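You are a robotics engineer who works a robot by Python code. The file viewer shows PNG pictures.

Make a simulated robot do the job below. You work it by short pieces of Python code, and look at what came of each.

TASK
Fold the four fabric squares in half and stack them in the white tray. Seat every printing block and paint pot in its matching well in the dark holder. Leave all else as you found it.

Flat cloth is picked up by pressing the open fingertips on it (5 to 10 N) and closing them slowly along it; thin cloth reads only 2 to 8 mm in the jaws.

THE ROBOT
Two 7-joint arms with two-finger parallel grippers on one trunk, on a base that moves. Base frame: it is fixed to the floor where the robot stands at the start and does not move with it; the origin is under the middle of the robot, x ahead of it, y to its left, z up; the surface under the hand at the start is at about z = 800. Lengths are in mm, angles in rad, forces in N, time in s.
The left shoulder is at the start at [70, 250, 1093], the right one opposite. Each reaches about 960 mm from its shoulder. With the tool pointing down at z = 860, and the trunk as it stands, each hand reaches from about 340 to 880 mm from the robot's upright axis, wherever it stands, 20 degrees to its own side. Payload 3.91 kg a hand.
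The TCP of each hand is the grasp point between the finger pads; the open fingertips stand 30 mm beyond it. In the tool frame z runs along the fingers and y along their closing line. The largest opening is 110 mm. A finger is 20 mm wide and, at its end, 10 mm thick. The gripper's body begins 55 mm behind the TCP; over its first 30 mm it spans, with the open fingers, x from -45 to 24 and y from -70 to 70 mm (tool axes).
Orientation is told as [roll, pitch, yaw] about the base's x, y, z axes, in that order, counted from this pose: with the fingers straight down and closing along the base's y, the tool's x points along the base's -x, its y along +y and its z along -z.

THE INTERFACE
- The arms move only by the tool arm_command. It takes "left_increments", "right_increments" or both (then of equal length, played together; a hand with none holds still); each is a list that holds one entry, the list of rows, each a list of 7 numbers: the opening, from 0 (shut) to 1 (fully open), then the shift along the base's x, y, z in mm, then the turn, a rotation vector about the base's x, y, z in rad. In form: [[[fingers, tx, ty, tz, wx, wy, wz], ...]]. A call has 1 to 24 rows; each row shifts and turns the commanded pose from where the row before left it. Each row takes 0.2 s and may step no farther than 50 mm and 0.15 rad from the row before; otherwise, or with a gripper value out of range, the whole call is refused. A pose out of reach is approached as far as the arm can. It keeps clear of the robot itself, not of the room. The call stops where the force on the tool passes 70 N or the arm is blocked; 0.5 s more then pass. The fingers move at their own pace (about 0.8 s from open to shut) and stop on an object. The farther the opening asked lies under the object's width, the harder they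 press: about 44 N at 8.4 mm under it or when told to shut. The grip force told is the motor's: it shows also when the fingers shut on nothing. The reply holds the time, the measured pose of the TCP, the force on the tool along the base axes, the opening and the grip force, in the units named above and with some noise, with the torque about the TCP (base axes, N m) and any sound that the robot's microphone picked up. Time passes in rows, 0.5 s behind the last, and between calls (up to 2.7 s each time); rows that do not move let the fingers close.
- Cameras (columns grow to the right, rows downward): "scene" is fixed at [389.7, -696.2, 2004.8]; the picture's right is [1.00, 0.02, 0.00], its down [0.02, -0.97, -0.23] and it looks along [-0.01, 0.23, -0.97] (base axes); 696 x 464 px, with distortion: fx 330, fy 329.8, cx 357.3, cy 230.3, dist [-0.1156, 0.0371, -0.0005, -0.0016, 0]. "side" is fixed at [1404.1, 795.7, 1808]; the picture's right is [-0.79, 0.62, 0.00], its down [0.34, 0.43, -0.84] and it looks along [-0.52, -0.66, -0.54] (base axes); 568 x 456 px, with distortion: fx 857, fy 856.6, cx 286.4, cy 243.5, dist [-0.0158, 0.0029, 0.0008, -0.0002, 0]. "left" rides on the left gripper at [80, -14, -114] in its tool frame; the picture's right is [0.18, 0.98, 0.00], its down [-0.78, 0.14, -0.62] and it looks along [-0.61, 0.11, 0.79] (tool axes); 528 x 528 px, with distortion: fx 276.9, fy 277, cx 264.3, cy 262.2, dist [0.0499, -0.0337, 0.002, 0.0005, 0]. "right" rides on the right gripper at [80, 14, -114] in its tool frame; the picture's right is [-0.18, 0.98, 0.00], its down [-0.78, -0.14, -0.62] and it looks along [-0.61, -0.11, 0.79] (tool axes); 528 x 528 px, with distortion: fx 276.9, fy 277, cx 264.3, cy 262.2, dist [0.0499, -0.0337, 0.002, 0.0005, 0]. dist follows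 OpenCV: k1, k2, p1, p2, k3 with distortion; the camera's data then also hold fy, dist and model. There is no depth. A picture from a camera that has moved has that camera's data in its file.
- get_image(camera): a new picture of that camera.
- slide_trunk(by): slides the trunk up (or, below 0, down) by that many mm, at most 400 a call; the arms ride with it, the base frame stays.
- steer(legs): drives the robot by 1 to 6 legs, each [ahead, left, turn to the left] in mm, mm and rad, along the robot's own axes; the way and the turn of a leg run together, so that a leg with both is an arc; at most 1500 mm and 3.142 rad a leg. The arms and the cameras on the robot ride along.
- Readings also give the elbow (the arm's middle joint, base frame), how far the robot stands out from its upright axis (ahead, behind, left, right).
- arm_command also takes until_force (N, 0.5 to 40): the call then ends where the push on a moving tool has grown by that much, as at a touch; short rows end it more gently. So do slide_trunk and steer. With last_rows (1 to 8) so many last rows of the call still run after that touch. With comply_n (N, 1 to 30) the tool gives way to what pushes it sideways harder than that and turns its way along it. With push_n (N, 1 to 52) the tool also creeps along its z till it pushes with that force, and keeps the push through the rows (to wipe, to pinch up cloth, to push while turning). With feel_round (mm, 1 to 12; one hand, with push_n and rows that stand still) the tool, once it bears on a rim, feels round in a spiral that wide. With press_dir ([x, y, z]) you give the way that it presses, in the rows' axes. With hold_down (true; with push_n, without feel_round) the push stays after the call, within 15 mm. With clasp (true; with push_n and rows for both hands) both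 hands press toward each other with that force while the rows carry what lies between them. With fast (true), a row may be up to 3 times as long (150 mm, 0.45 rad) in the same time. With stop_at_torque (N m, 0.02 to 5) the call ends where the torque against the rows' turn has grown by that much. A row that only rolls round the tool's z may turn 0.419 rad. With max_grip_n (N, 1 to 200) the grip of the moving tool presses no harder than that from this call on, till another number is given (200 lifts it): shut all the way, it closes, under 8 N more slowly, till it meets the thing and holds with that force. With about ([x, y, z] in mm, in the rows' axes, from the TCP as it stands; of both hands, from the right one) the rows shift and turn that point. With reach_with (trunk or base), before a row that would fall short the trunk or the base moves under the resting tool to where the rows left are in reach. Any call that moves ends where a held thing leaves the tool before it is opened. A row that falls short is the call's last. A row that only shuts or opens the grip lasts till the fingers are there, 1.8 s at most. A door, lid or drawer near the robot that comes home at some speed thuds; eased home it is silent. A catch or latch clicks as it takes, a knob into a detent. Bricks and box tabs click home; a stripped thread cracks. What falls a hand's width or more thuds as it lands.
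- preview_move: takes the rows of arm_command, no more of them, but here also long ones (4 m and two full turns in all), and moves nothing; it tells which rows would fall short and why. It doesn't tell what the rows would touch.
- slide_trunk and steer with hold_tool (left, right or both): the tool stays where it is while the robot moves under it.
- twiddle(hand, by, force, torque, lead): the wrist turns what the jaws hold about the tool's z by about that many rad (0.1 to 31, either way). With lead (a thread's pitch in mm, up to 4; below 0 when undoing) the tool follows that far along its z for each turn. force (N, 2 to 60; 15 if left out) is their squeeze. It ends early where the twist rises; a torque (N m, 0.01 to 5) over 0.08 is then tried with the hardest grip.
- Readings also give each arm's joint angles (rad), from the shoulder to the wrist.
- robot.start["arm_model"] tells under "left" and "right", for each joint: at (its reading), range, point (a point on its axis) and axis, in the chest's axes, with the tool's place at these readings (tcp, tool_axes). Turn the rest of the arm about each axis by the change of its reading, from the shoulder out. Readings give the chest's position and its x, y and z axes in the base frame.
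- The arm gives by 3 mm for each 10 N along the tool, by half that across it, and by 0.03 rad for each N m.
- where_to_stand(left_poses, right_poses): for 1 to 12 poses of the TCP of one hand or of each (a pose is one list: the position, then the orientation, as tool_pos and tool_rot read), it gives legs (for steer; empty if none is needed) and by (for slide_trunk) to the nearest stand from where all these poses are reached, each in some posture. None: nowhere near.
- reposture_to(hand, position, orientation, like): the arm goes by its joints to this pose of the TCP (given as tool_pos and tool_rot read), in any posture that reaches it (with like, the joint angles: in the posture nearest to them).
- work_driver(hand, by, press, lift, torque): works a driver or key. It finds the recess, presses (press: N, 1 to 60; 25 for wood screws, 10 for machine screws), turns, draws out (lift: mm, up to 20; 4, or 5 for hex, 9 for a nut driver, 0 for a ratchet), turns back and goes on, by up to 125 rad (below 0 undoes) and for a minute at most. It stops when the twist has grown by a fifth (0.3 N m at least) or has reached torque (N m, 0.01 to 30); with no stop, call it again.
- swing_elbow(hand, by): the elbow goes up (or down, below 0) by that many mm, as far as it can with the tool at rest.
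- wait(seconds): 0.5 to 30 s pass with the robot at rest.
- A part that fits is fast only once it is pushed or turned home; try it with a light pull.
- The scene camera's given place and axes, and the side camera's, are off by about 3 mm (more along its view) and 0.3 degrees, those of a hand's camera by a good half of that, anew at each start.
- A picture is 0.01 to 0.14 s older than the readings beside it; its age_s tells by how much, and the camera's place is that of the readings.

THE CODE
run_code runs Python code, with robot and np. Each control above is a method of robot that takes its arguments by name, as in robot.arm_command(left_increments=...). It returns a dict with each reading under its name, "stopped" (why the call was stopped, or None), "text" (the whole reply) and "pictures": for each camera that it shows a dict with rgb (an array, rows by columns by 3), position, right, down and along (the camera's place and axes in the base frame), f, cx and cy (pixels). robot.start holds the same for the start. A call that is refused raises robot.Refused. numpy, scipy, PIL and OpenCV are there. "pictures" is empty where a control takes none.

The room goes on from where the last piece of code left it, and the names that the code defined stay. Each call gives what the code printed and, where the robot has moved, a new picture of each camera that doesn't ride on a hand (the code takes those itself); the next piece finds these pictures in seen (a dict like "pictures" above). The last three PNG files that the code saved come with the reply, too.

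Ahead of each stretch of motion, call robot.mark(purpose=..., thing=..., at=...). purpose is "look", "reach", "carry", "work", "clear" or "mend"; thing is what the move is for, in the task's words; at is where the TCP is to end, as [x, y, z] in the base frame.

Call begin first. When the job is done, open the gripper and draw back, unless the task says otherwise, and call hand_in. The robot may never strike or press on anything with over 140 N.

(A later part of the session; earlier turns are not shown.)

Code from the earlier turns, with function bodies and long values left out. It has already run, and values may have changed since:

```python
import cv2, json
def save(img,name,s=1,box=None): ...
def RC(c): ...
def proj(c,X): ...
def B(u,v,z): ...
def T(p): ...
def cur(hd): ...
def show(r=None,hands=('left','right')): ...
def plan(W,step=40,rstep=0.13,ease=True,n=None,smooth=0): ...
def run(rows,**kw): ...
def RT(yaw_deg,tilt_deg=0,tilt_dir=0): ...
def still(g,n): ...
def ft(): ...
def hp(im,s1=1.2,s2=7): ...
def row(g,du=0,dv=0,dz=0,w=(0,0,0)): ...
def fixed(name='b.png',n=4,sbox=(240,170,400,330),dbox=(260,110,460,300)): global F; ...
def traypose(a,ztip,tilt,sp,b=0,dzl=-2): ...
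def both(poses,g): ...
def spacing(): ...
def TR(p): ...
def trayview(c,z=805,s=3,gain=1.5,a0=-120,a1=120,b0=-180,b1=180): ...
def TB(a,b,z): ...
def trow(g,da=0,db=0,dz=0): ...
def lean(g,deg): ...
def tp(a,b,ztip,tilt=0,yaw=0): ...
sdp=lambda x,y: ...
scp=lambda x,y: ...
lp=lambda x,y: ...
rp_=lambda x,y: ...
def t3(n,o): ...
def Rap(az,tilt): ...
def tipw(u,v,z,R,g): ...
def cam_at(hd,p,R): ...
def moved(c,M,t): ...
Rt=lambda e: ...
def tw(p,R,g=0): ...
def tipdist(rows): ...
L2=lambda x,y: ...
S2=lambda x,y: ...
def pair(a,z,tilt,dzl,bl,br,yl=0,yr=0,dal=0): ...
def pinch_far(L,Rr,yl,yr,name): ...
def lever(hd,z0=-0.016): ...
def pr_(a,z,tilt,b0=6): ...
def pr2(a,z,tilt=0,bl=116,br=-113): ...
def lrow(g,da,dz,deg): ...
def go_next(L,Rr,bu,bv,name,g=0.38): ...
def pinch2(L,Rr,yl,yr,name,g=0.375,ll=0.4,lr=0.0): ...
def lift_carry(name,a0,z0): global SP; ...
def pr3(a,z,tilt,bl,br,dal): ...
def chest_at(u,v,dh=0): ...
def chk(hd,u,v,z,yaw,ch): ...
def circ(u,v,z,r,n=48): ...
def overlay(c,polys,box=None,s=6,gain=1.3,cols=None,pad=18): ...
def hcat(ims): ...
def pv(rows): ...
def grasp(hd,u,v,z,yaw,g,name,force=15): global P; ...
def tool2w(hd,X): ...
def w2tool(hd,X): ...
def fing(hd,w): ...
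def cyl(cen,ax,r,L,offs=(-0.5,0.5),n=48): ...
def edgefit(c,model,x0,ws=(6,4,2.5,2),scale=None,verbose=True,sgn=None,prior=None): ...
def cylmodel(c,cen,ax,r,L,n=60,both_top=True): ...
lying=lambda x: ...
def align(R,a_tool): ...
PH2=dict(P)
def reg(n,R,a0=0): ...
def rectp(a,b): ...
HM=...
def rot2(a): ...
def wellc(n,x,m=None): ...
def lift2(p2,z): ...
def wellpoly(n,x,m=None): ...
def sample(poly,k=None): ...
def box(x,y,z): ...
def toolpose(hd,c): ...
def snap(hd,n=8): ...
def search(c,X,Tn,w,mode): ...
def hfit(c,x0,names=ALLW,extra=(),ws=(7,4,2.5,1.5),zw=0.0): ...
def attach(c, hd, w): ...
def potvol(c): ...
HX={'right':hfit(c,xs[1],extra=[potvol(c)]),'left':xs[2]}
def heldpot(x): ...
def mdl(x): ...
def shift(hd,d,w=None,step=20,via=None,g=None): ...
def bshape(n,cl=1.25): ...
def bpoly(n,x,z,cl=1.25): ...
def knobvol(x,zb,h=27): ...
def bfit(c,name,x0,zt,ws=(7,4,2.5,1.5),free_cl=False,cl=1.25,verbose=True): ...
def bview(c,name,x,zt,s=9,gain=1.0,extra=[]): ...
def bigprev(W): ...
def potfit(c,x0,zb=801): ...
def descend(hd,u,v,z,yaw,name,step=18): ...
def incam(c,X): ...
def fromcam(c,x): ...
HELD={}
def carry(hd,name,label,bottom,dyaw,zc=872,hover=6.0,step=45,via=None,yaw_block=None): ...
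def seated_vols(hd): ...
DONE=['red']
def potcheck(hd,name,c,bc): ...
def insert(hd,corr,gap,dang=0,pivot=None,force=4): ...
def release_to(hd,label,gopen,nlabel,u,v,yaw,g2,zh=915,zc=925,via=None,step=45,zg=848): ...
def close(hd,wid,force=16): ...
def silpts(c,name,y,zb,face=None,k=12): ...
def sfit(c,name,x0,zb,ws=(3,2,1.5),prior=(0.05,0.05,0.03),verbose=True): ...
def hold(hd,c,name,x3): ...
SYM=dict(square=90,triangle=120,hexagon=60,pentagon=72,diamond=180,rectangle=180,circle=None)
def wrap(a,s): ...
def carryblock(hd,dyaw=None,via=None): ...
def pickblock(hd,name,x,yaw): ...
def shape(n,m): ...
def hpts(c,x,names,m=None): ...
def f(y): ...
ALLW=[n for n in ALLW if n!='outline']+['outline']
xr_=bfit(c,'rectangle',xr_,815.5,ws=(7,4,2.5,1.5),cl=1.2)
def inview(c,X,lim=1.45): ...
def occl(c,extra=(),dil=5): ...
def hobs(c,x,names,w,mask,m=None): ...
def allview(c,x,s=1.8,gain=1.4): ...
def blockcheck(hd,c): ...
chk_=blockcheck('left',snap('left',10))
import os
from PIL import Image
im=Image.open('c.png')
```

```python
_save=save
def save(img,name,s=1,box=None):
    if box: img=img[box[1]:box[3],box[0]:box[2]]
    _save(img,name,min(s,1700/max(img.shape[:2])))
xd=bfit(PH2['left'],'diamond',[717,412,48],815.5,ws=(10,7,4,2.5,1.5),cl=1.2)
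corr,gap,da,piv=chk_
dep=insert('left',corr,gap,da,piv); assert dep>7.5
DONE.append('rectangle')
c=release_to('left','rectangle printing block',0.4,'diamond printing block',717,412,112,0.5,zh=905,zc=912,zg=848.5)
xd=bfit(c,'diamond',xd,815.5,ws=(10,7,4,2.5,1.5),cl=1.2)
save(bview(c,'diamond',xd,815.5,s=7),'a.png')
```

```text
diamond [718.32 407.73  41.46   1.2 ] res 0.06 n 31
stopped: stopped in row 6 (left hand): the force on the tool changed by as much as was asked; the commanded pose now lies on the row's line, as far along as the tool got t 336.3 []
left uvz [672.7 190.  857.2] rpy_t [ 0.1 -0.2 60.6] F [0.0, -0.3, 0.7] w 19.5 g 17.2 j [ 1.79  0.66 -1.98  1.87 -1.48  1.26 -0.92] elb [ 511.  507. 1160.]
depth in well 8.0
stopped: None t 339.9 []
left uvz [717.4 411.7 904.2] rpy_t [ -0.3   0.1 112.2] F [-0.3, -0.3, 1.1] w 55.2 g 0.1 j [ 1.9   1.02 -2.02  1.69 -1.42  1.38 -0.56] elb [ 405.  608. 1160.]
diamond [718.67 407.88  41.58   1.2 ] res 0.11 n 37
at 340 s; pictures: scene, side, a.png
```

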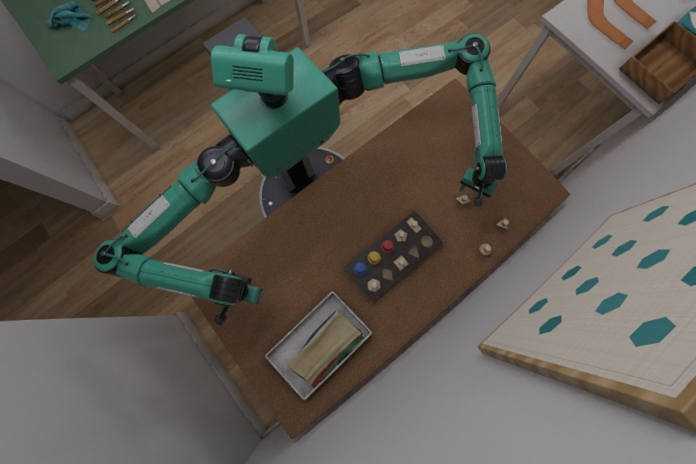

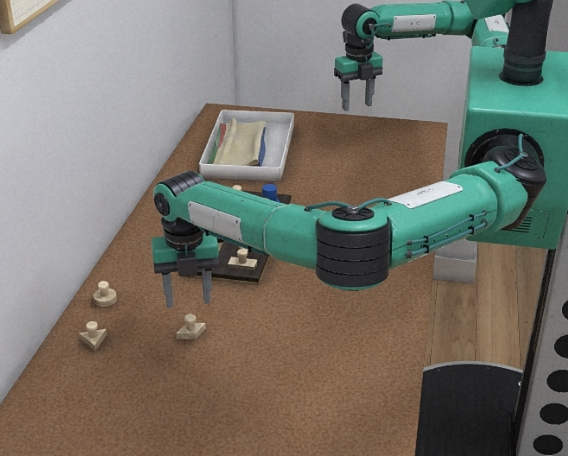

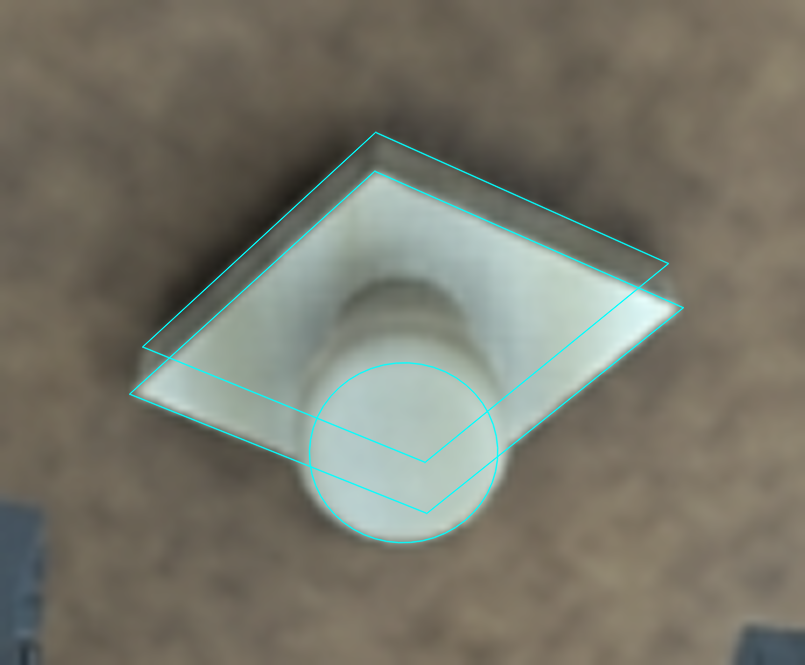

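```python
x3=pickblock('left','diamond',xd,112)
chk_=carryblock('left')
```

```text
stopped: None t 341.1 []
left uvz [719.2 407.7 847.6] rpy_t [  0.4   0.2 111.8] F [-0.1, -0.5, 1.4] w 55.2 g 0.0 j [ 1.81  1.   -2.05  1.67 -1.46  1.28 -0.56] elb [ 418.  602. 1144.]
diamond sil [718.54 408.32  41.61] res 0.23 n 37
stopped: None t 343.5 []
left uvz [718.8 407.6 848.6] rpy_t [  0.1   0.  111.8] F [0.7, -0.8, 2.4] w 19.5 g 17.4 j [ 1.81  1.   -2.05  1.67 -1.47  1.28 -0.56] elb [ 418.  602. 1144.]
diamond sil [719.04 409.11  41.56] res 0.08 n 17
dyaw -41.5
stopped: None t 347.0 []
left uvz [746.7   1.8 870.2] rpy_t [ 0.1  0.  70.7] F [-0.6, -0.6, 0.9] w 19.5 g 17.0 j [ 1.72  0.18 -1.88  1.38 -1.36  1.33 -0.74] elb [ 582.  325. 1148.]
holder [711.28  64.64   0.06 818.55] res 0.2 n 80
diamond sil [746.86   3.35   0.76] res 0.07 n 17
kept [746.84   3.42 823.34] 0.42 tilt [-0.01 -0.1 ] well [749.27   1.18] corr [ 2.42 -2.17] da -0.7 gap 4.8
at 347 s; pictures: scene, side, b.png, c.png
```

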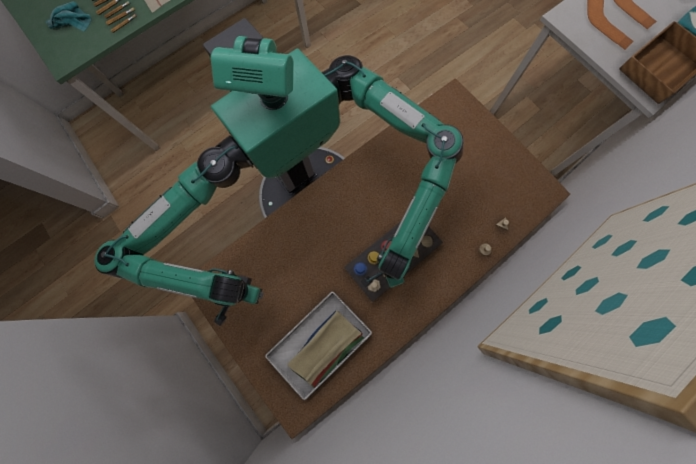

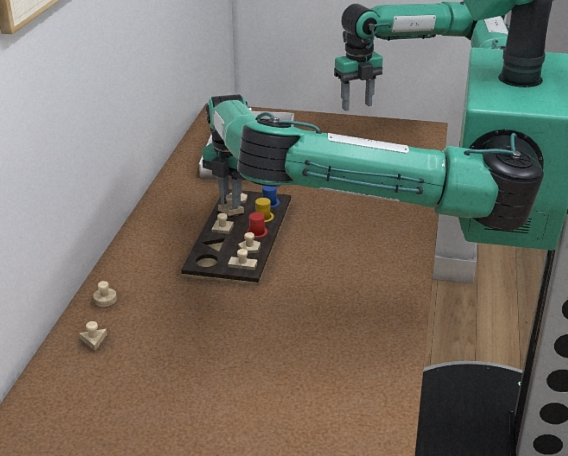

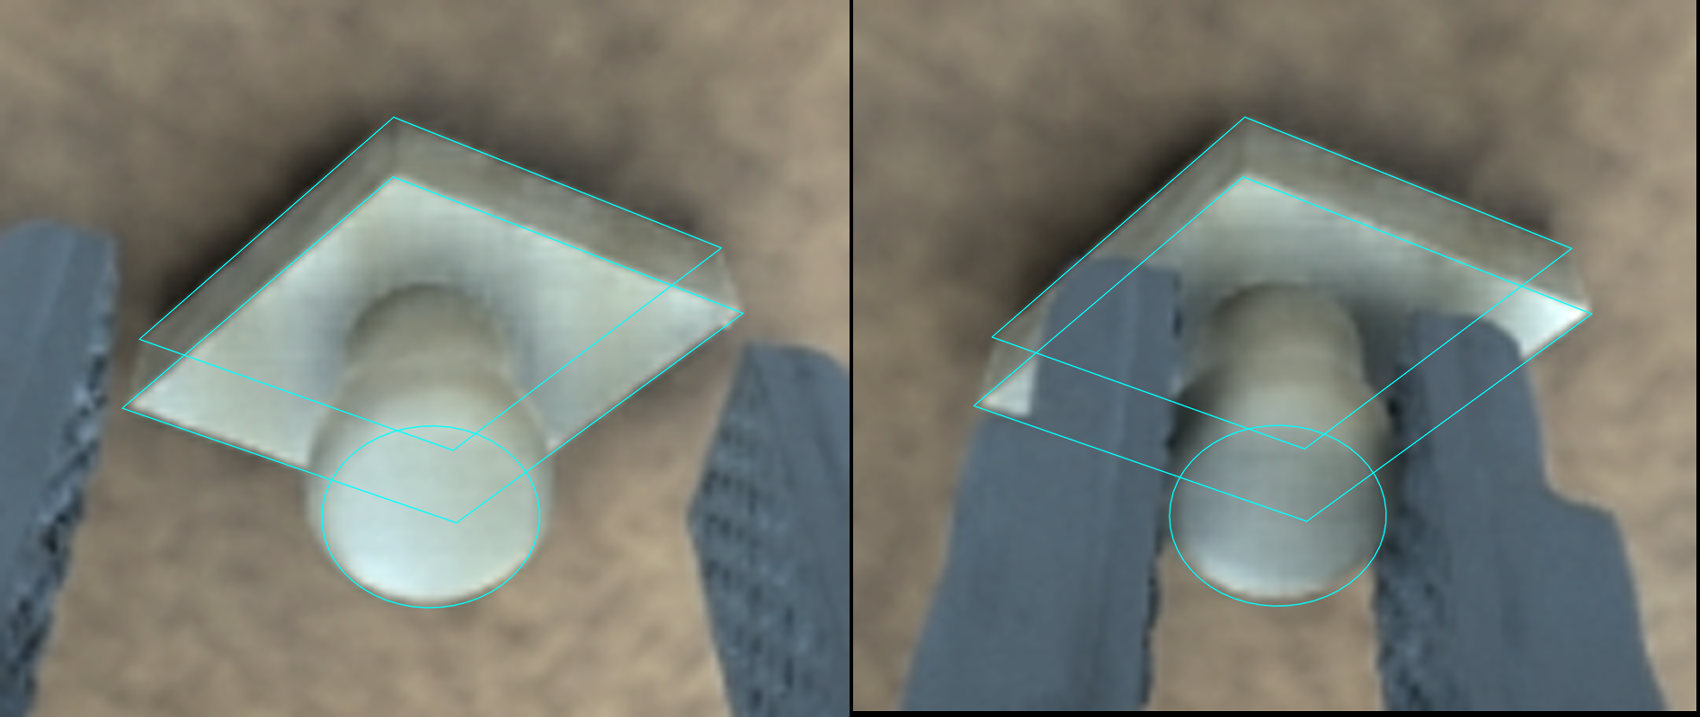

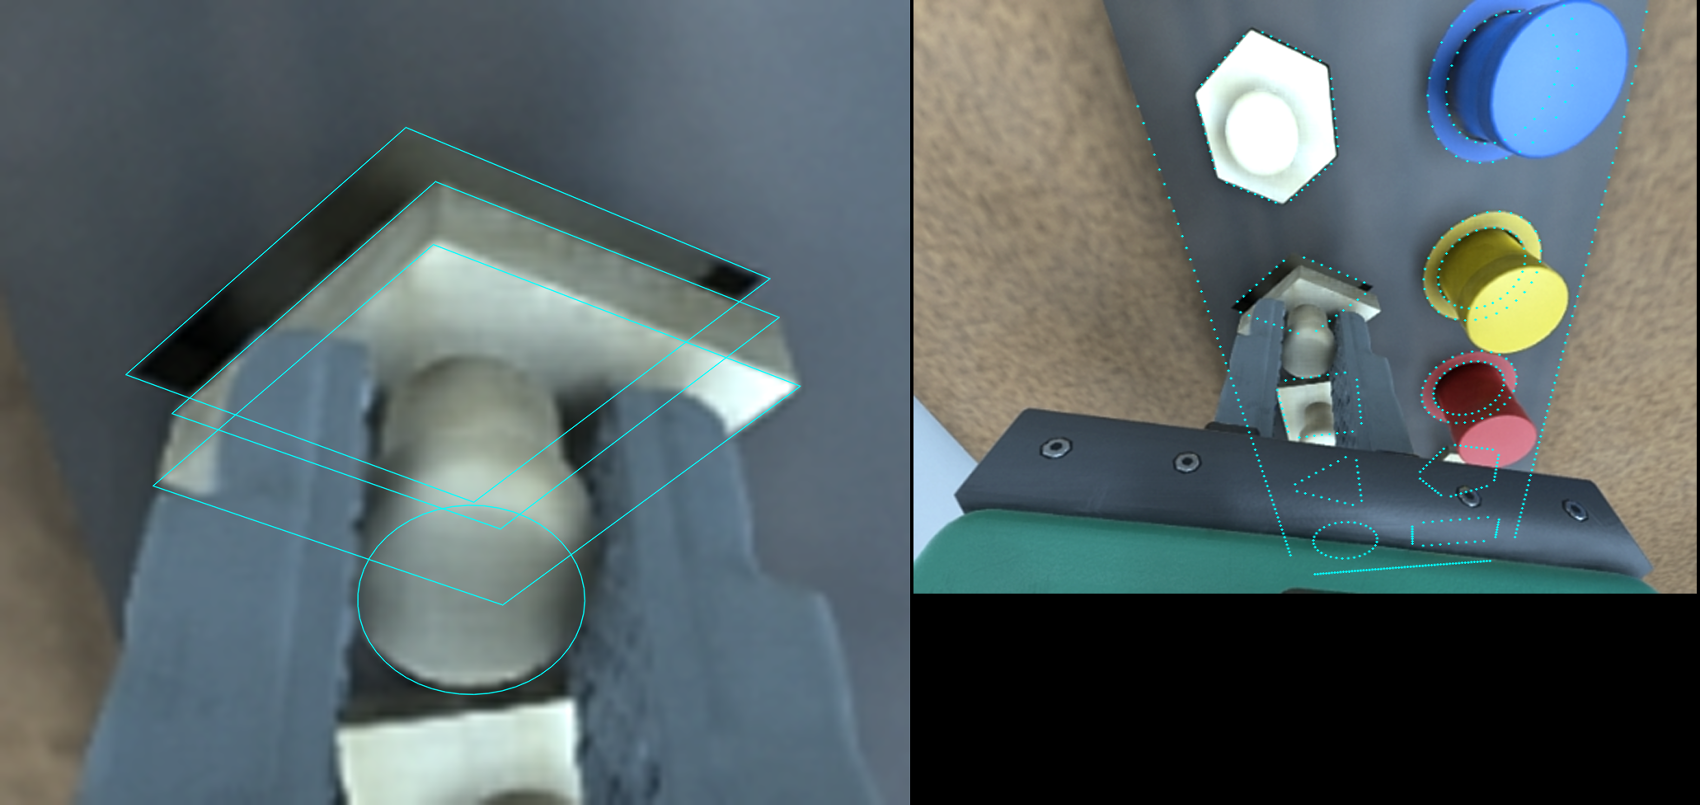

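```python
corr,gap,da,piv=chk_
dep=insert('left',corr,gap,da,piv); assert dep>7.5
DONE.append('diamond')
c=release_to('left','diamond printing block',0.4,'triangle printing block',887,465,85,0.5,zh=905,zc=912,zg=848.5)
xt=bfit(c,'triangle',[887,465,-3],815.5,ws=(12,9,6,4,2.5,1.5),cl=1.2)
save(hcat([bview(c,'triangle',xt,815.5,s=7),c['rgb']]),'a.png')
```

```text
stopped: stopped in row 7 (left hand): the force on the tool changed by as much as was asked; the commanded pose now lies on the row's line, as far along as the tool got t 348.9 []
left uvz [749.5  -0.2 856.4] rpy_t [ 0.2 -0.1 69.8] F [0.0, -0.7, 1.3] w 19.5 g 17.4 j [ 1.7   0.16 -1.89  1.36 -1.38  1.31 -0.77] elb [ 584.  322. 1139.]
depth in well 9.0
stopped: None t 353.3 []
left uvz [887.1 464.4 905. ] rpy_t [-0.1  0.1 84.9] F [-0.4, -0.4, 1.6] w 53.5 g 0.0 j [ 1.7   0.66 -1.88  0.84 -1.34  1.47 -1.5 ] elb [ 516.  505. 1130.]
triangle [887.45 463.82  -3.85   1.2 ] res 0.16 n 24
at 353 s; pictures: scene, side, a.png
```

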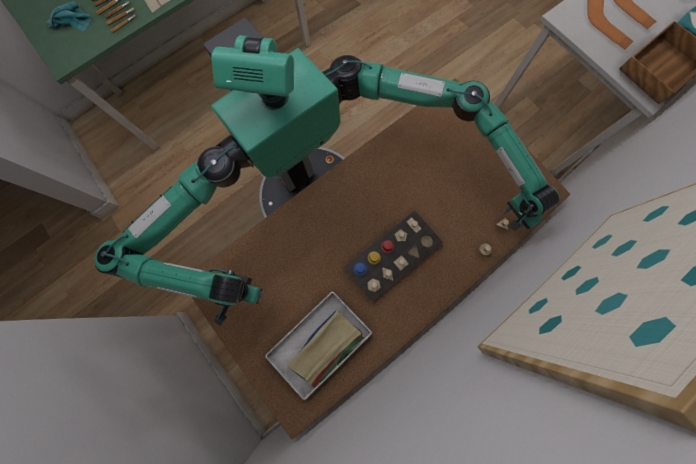

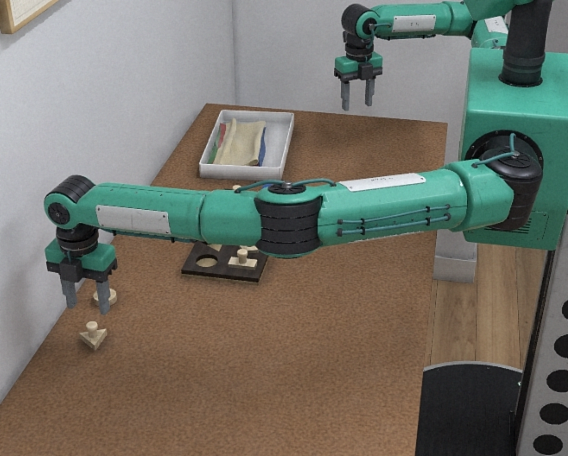

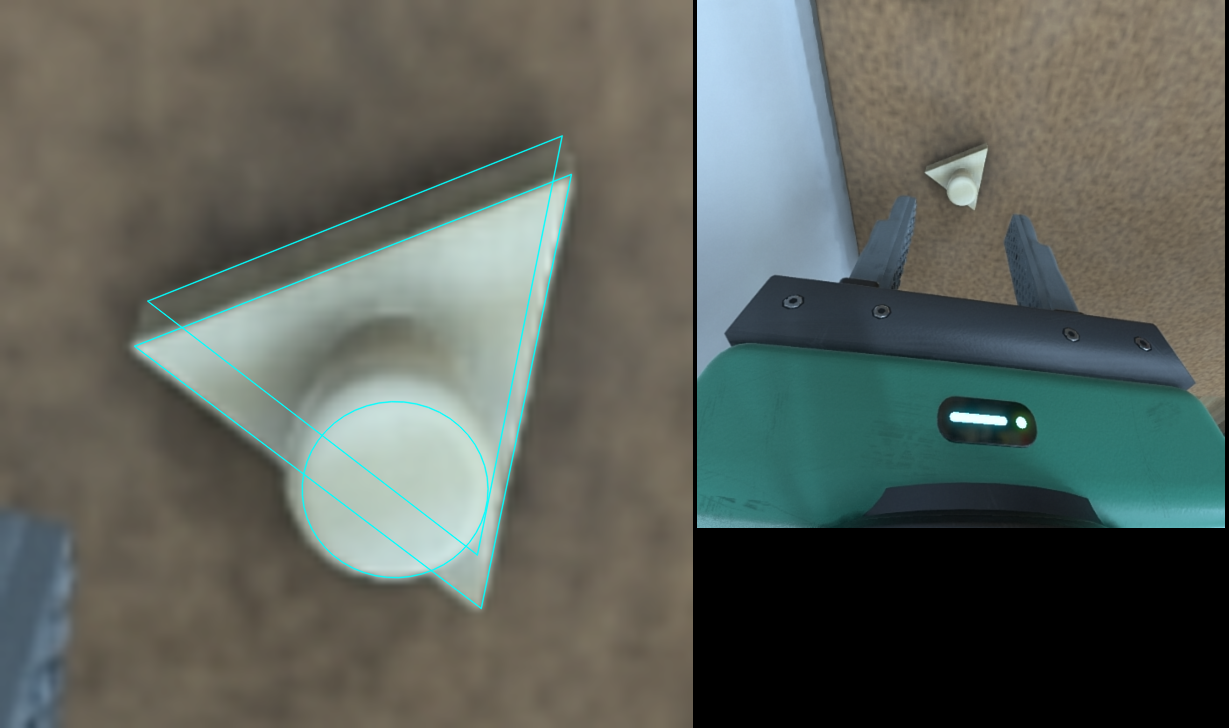

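```python
x3=pickblock('left','triangle',xt,66)
HX['left']=np.array([711.1,64.8,0.06,818.2])
chk_=carryblock('left')
```

```text
stopped: None t 354.7 []
left uvz [887.6 463.7 848.1] rpy_t [ 0.2  0.2 66.1] F [-0.1, -0.4, 1.4] w 53.5 g 0.1 j [ 1.61  0.64 -1.86  0.82 -1.36  1.4  -1.83] elb [ 521.  500. 1100.]
triangle sil [886.97 464.23  -4.02] res 0.16 n 27
stopped: None t 357.1 []
left uvz [887.3 464.1 848.4] rpy_t [ 0.2  0.  66.1] F [-0.2, -0.4, 2.3] w 19.5 g 17.3 j [ 1.61  0.65 -1.86  0.82 -1.36  1.4  -1.83] elb [ 520.  501. 1100.]
triangle sil [886.63 464.3   -4.22] res 0.04 n 12
dyaw 4.3
stopped: None t 360.1 []
left uvz [749.6 126.8 870.8] rpy_t [-0.  -0.1 70.1] F [-0.1, -0.5, 1.4] w 19.5 g 17.3 j [ 1.74  0.45 -1.9   1.55 -1.41  1.32 -0.86] elb [ 553.  432. 1150.]
holder [710.88  65.08   0.12 818.35] res 0.1 n 60
triangle sil [748.89 126.89   0.24] res 0.13 n 12
kept [749.09 127.05 823.8 ] -0.23 tilt [-0.26  0.04] well [748.68 128.66] corr [-0.21  1.77] da -0.12 gap 5.4
at 360 s; pictures: scene, side, b.png, c.png
```

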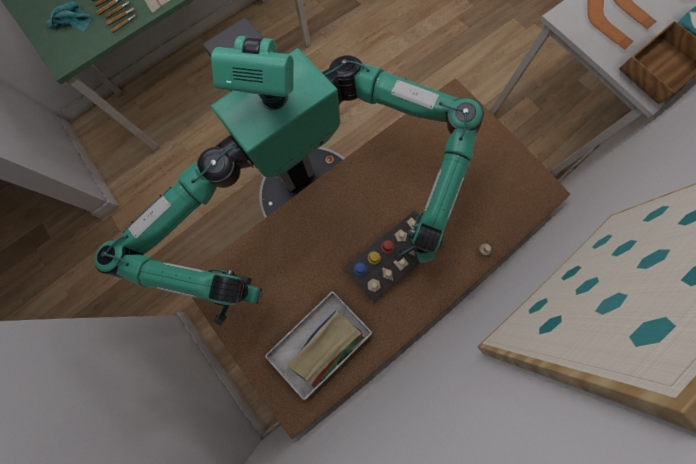

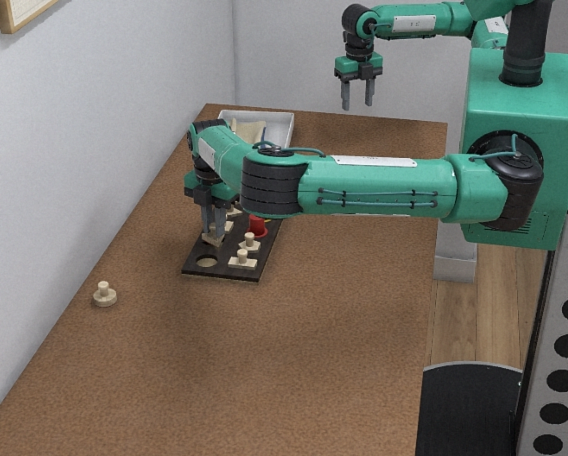

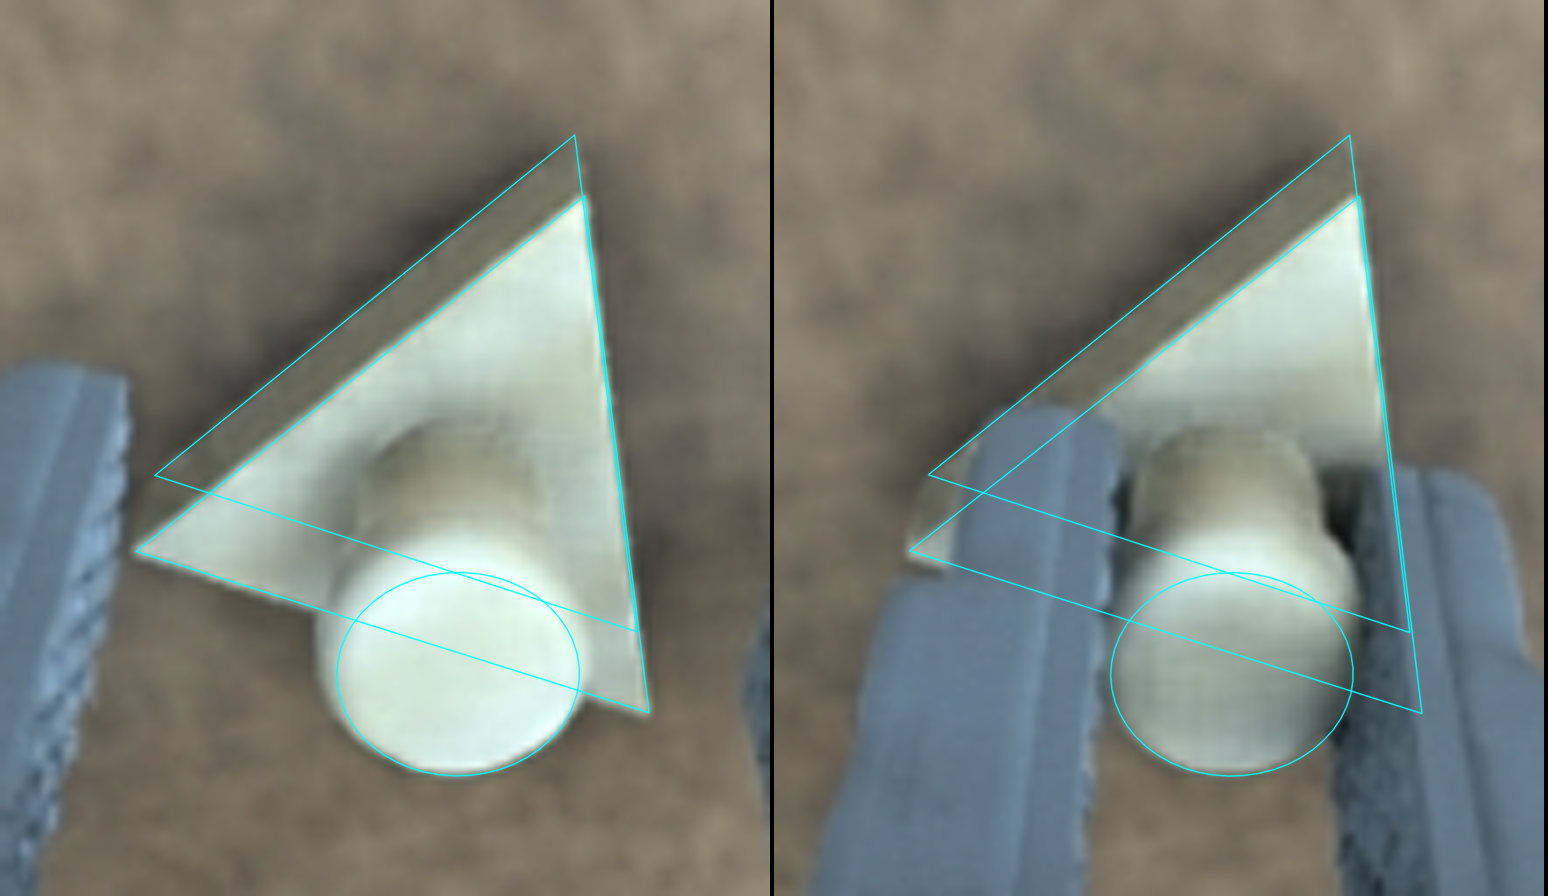

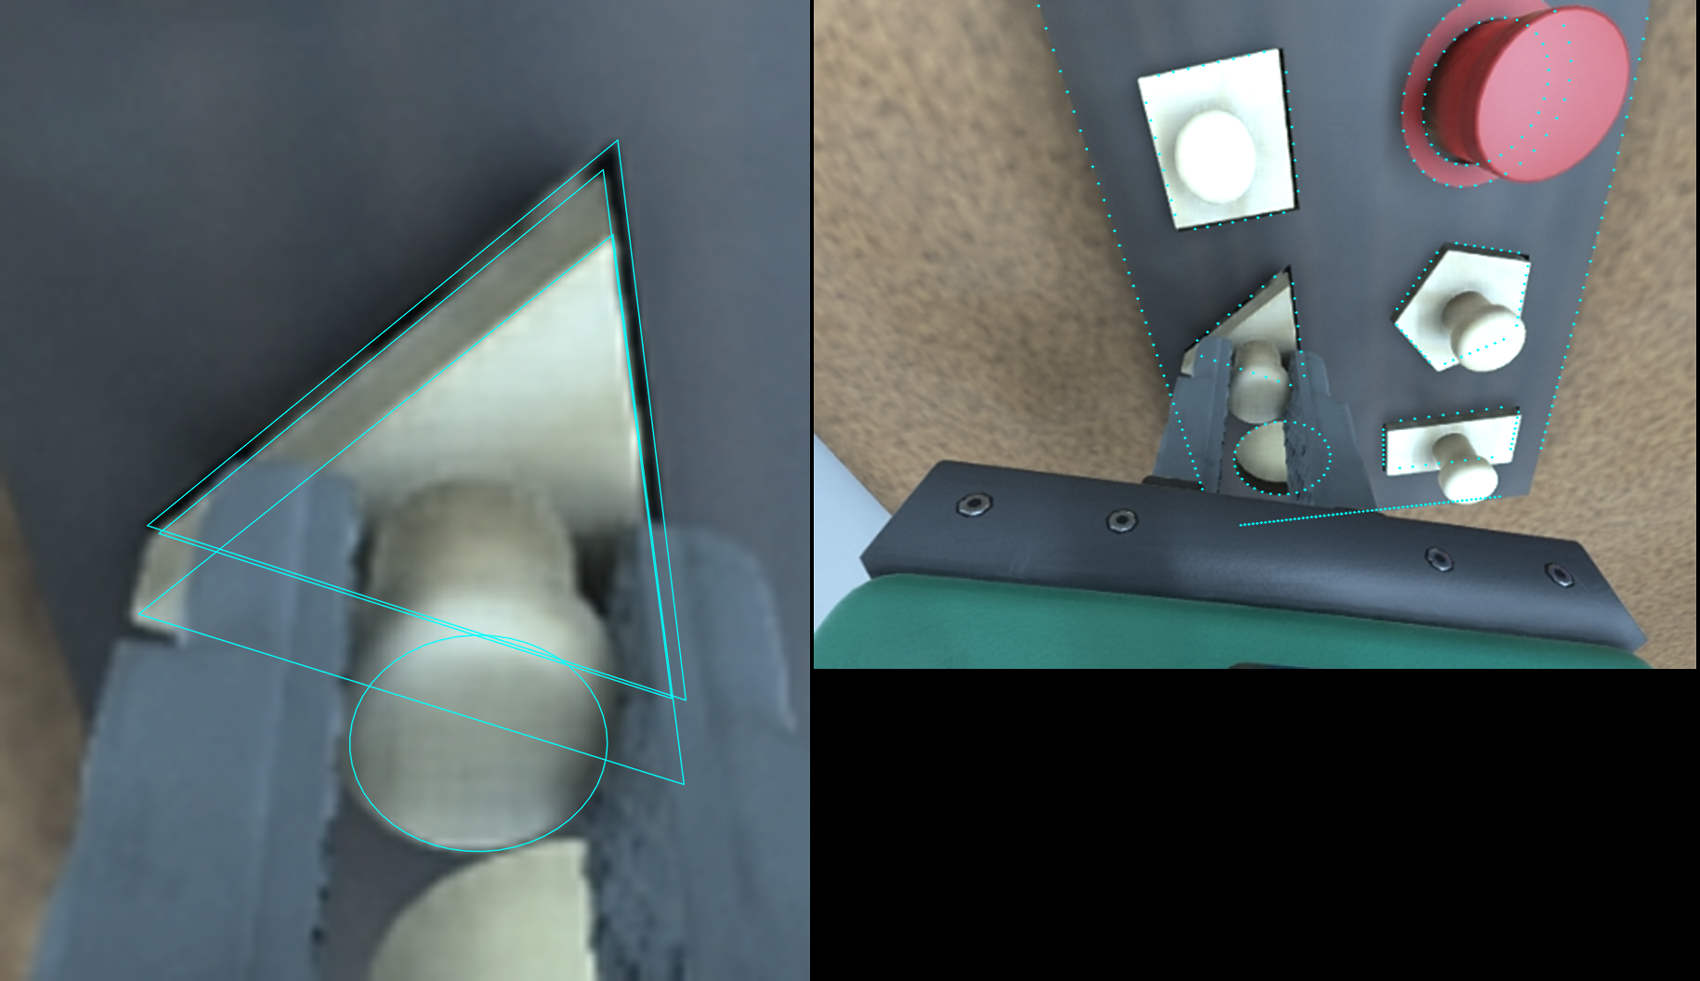

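```python
corr,gap,da,piv=chk_
dep=insert('left',corr+[-0.1,-0.2],gap,da,piv); assert dep>7.5
DONE.append('triangle')
xc=bfit(PH2['left'],'circle',[912,335,0],815.5,ws=(10,7,4,2.5,1.5),cl=1.2)
c=release_to('left','triangle printing block',0.4,'circle printing block',xc[0],xc[1],75,0.5,zh=905,zc=912,zg=848.5)
xc=bfit(c,'circle',[xc[0],xc[1],0],815.5,ws=(7,4,2.5,1.5),cl=1.2)
save(bview(c,'circle',xc,815.5,s=7),'a.png')
```

```text
stopped: stopped in row 7 (left hand): the force on the tool changed by as much as was asked; the commanded pose now lies on the row's line, as far along as the tool got t 362.0 []
left uvz [749.9 128.7 855.9] rpy_t [-0.  -0.1 70.1] F [-0.1, -0.7, 1.4] w 19.5 g 17.4 j [ 1.72  0.45 -1.9   1.55 -1.43  1.31 -0.86] elb [ 554.  433. 1141.]
depth in well 9.5
circle [911.55 340.32   4.9    1.19] res 0.2 n 25
stopped: None t 365.0 []
left uvz [911.9 340.5 904.6] rpy_t [ 0.1  0.2 74.8] F [-0.4, -0.7, 1.4] w 55.5 g 0.0 j [ 1.69  0.47 -1.86  0.81 -1.33  1.47 -1.52] elb [ 553.  439. 1130.]
circle [913.89 341.64  -0.31   1.19] res 0.33 n 26
at 365 s; pictures: scene, side, a.png
```

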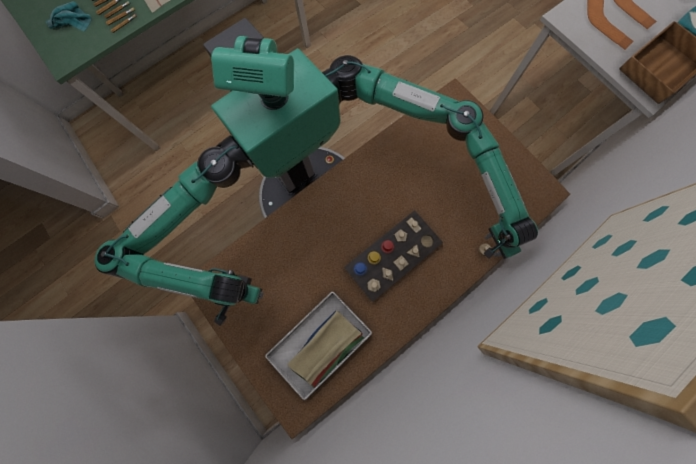

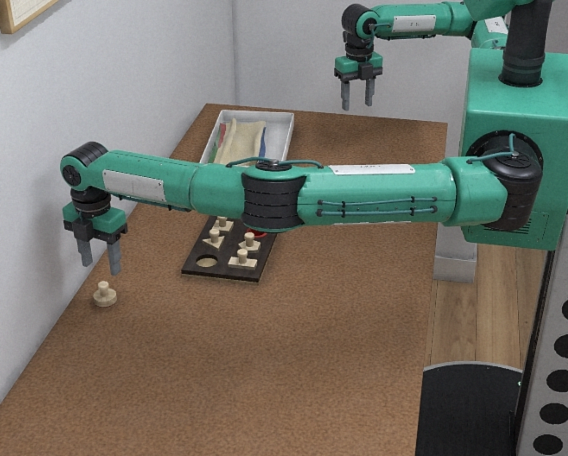

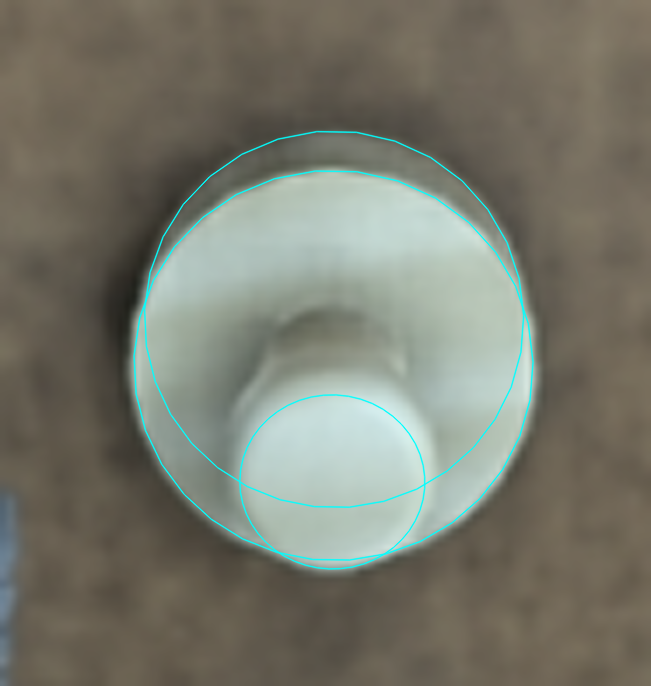

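```python
_sfit=sfit
def sfit(c,name,x0,zb,ws=(3,2,1.5),prior=(0.05,0.05,0.03),verbose=True):
    if name=='circle': prior=(prior[0],prior[1],50)
    return _sfit(c,name,x0,zb,ws,prior,verbose)
_bshape=bshape
def bshape(n,cl=1.25): return reg(48,HM['circle']-cl+0.25) if n=='circle' else _bshape(n,cl)
x3=pickblock('left','circle',[xc[0],xc[1],0],75)
chk_=carryblock('left',dyaw=0)
```

```text
stopped: None t 366.2 []
left uvz [914.1 341.5 849. ] rpy_t [-0.3 -0.2 75.3] F [-0.1, -0.6, 1.6] w 55.5 g 0.0 j [ 1.61  0.46 -1.87  0.8  -1.35  1.39 -1.51] elb [ 556.  436. 1101.]
circle sil [913.56 342.09   0.  ] res 0.12 n 38
stopped: None t 368.5 []
left uvz [914.2 342.  849. ] rpy_t [-0.2 -0.3 75.3] F [-0.1, -0.5, 1.2] w 19.6 g 16.2 j [ 1.61  0.46 -1.87  0.79 -1.35  1.39 -1.52] elb [ 556.  436. 1101.]
circle sil [913.65 342.75  -0.  ] res 0.2 n 19
dyaw 0
stopped: None t 371.4 []
left uvz [749.3 191.6 871.6] rpy_t [ 0.1 -0.2 75.3] F [-0.3, -0.7, 1.3] w 19.6 g 16.6 j [ 1.75  0.58 -1.91  1.61 -1.43  1.33 -0.84] elb [ 529.  480. 1148.]
holder [711.48  65.67   0.23 818.93] res 0.18 n 61
circle sil [748.72 192.12   0.01] res 0.2 n 19
kept [748.61 192.24 824.15] 0.01 tilt [0.23 0.02] well [748.9  192.82] corr [0.18 0.7 ] da 0 gap 5.2
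at 371 s; pictures: scene, side, b.png, c.png
```

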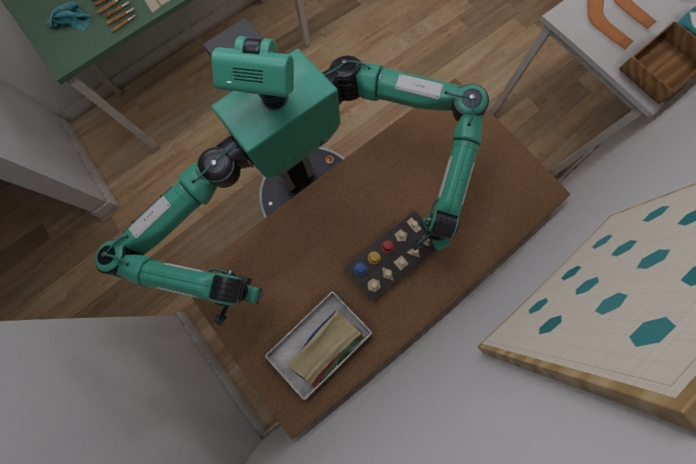

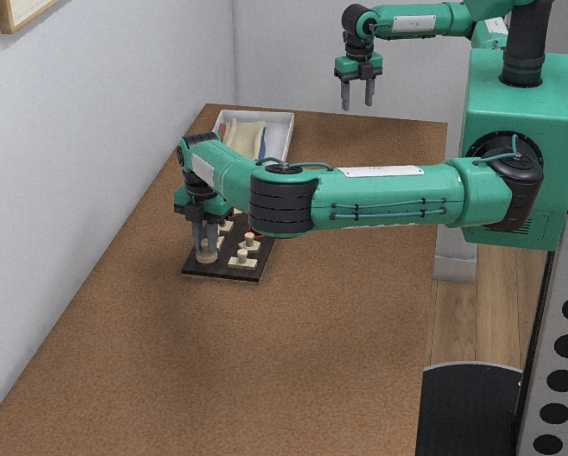

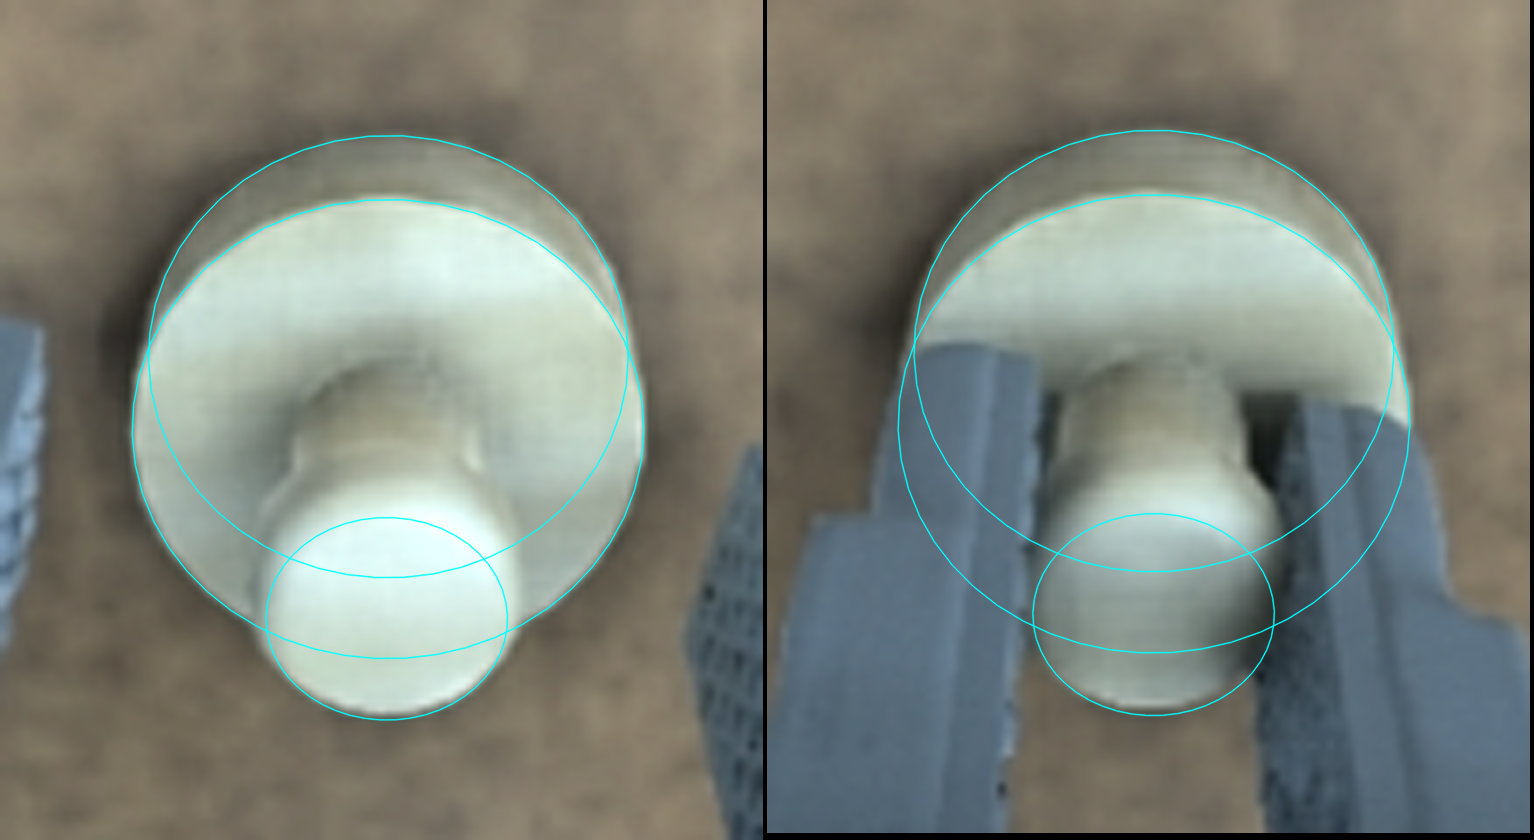

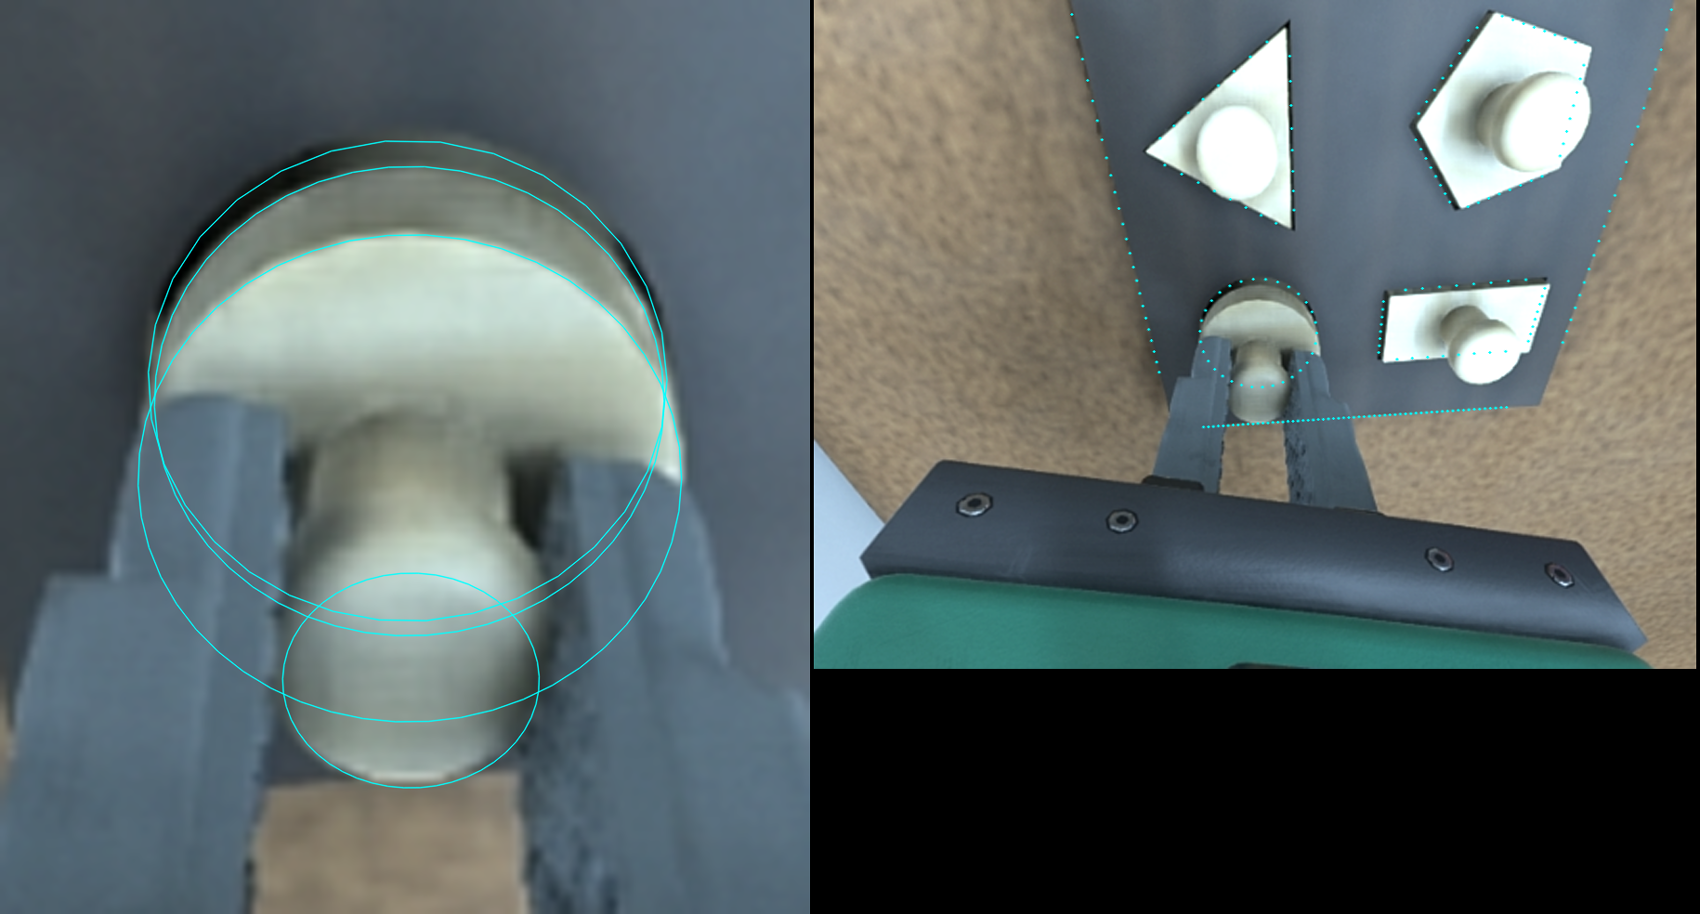

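```python
corr,gap,da,piv=chk_
dep=insert('left',np.array([0.05,0.25]),gap,0,piv); assert dep>7.5
DONE.append('circle')
p,R=cur('left'); park=B(640,150,1000)
W={'left':[(p+[0,0,42],R,0.4),(p+B(-20,-5,85),RT(65),0.5),(park,RT(15),0.6)]}
bigprev(W)
robot.mark(purpose='clear',thing='circle printing block',at=list(map(float,park)))
r=run({'left':still(0.4,1)}); r=run(plan(W,step=40,rstep=0.14,smooth=0)); show(r)
c=snap('left',12)
save(c['rgb'][:340],'a.png',3)
fixed(n=12,sbox=(250,200,460,410),dbox=(160,90,340,300))
```

```text
stopped: stopped in row 7 (left hand): the force on the tool changed by as much as was asked; the commanded pose now lies on the row's line, as far along as the tool got t 373.4 []
left uvz [749.3 191.3 856.5] rpy_t [ 0.1 -0.2 75.3] F [0.2, -0.3, 1.3] w 19.6 g 16.5 j [ 1.73  0.58 -1.91  1.6  -1.44  1.32 -0.84] elb [ 530.  479. 1140.]
depth in well 9.9
stopped: None t 376.3 []
left uvz [ 639.7  150.5 1000.3] rpy_t [ 0.2  0.1 14.7] F [0.0, -0.7, 1.4] w 65.6 g 0.0 j [ 1.92  0.64 -1.73  1.92 -1.29  1.53 -1.63] elb [ 504.  498. 1202.]
right uvz [ 520.4 -400.3  949.4] rpy_t [  0.3  -0.2 125.8] F [0.0, 0.0, 0.3] w 54.5 g 0.0 j [ 1.33  1.51 -1.17  2.22 -1.48  1.71  1.65] elb [ 227. -622. 1090.]
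at 376 s; pictures: scene, side, a.png, b.png
```

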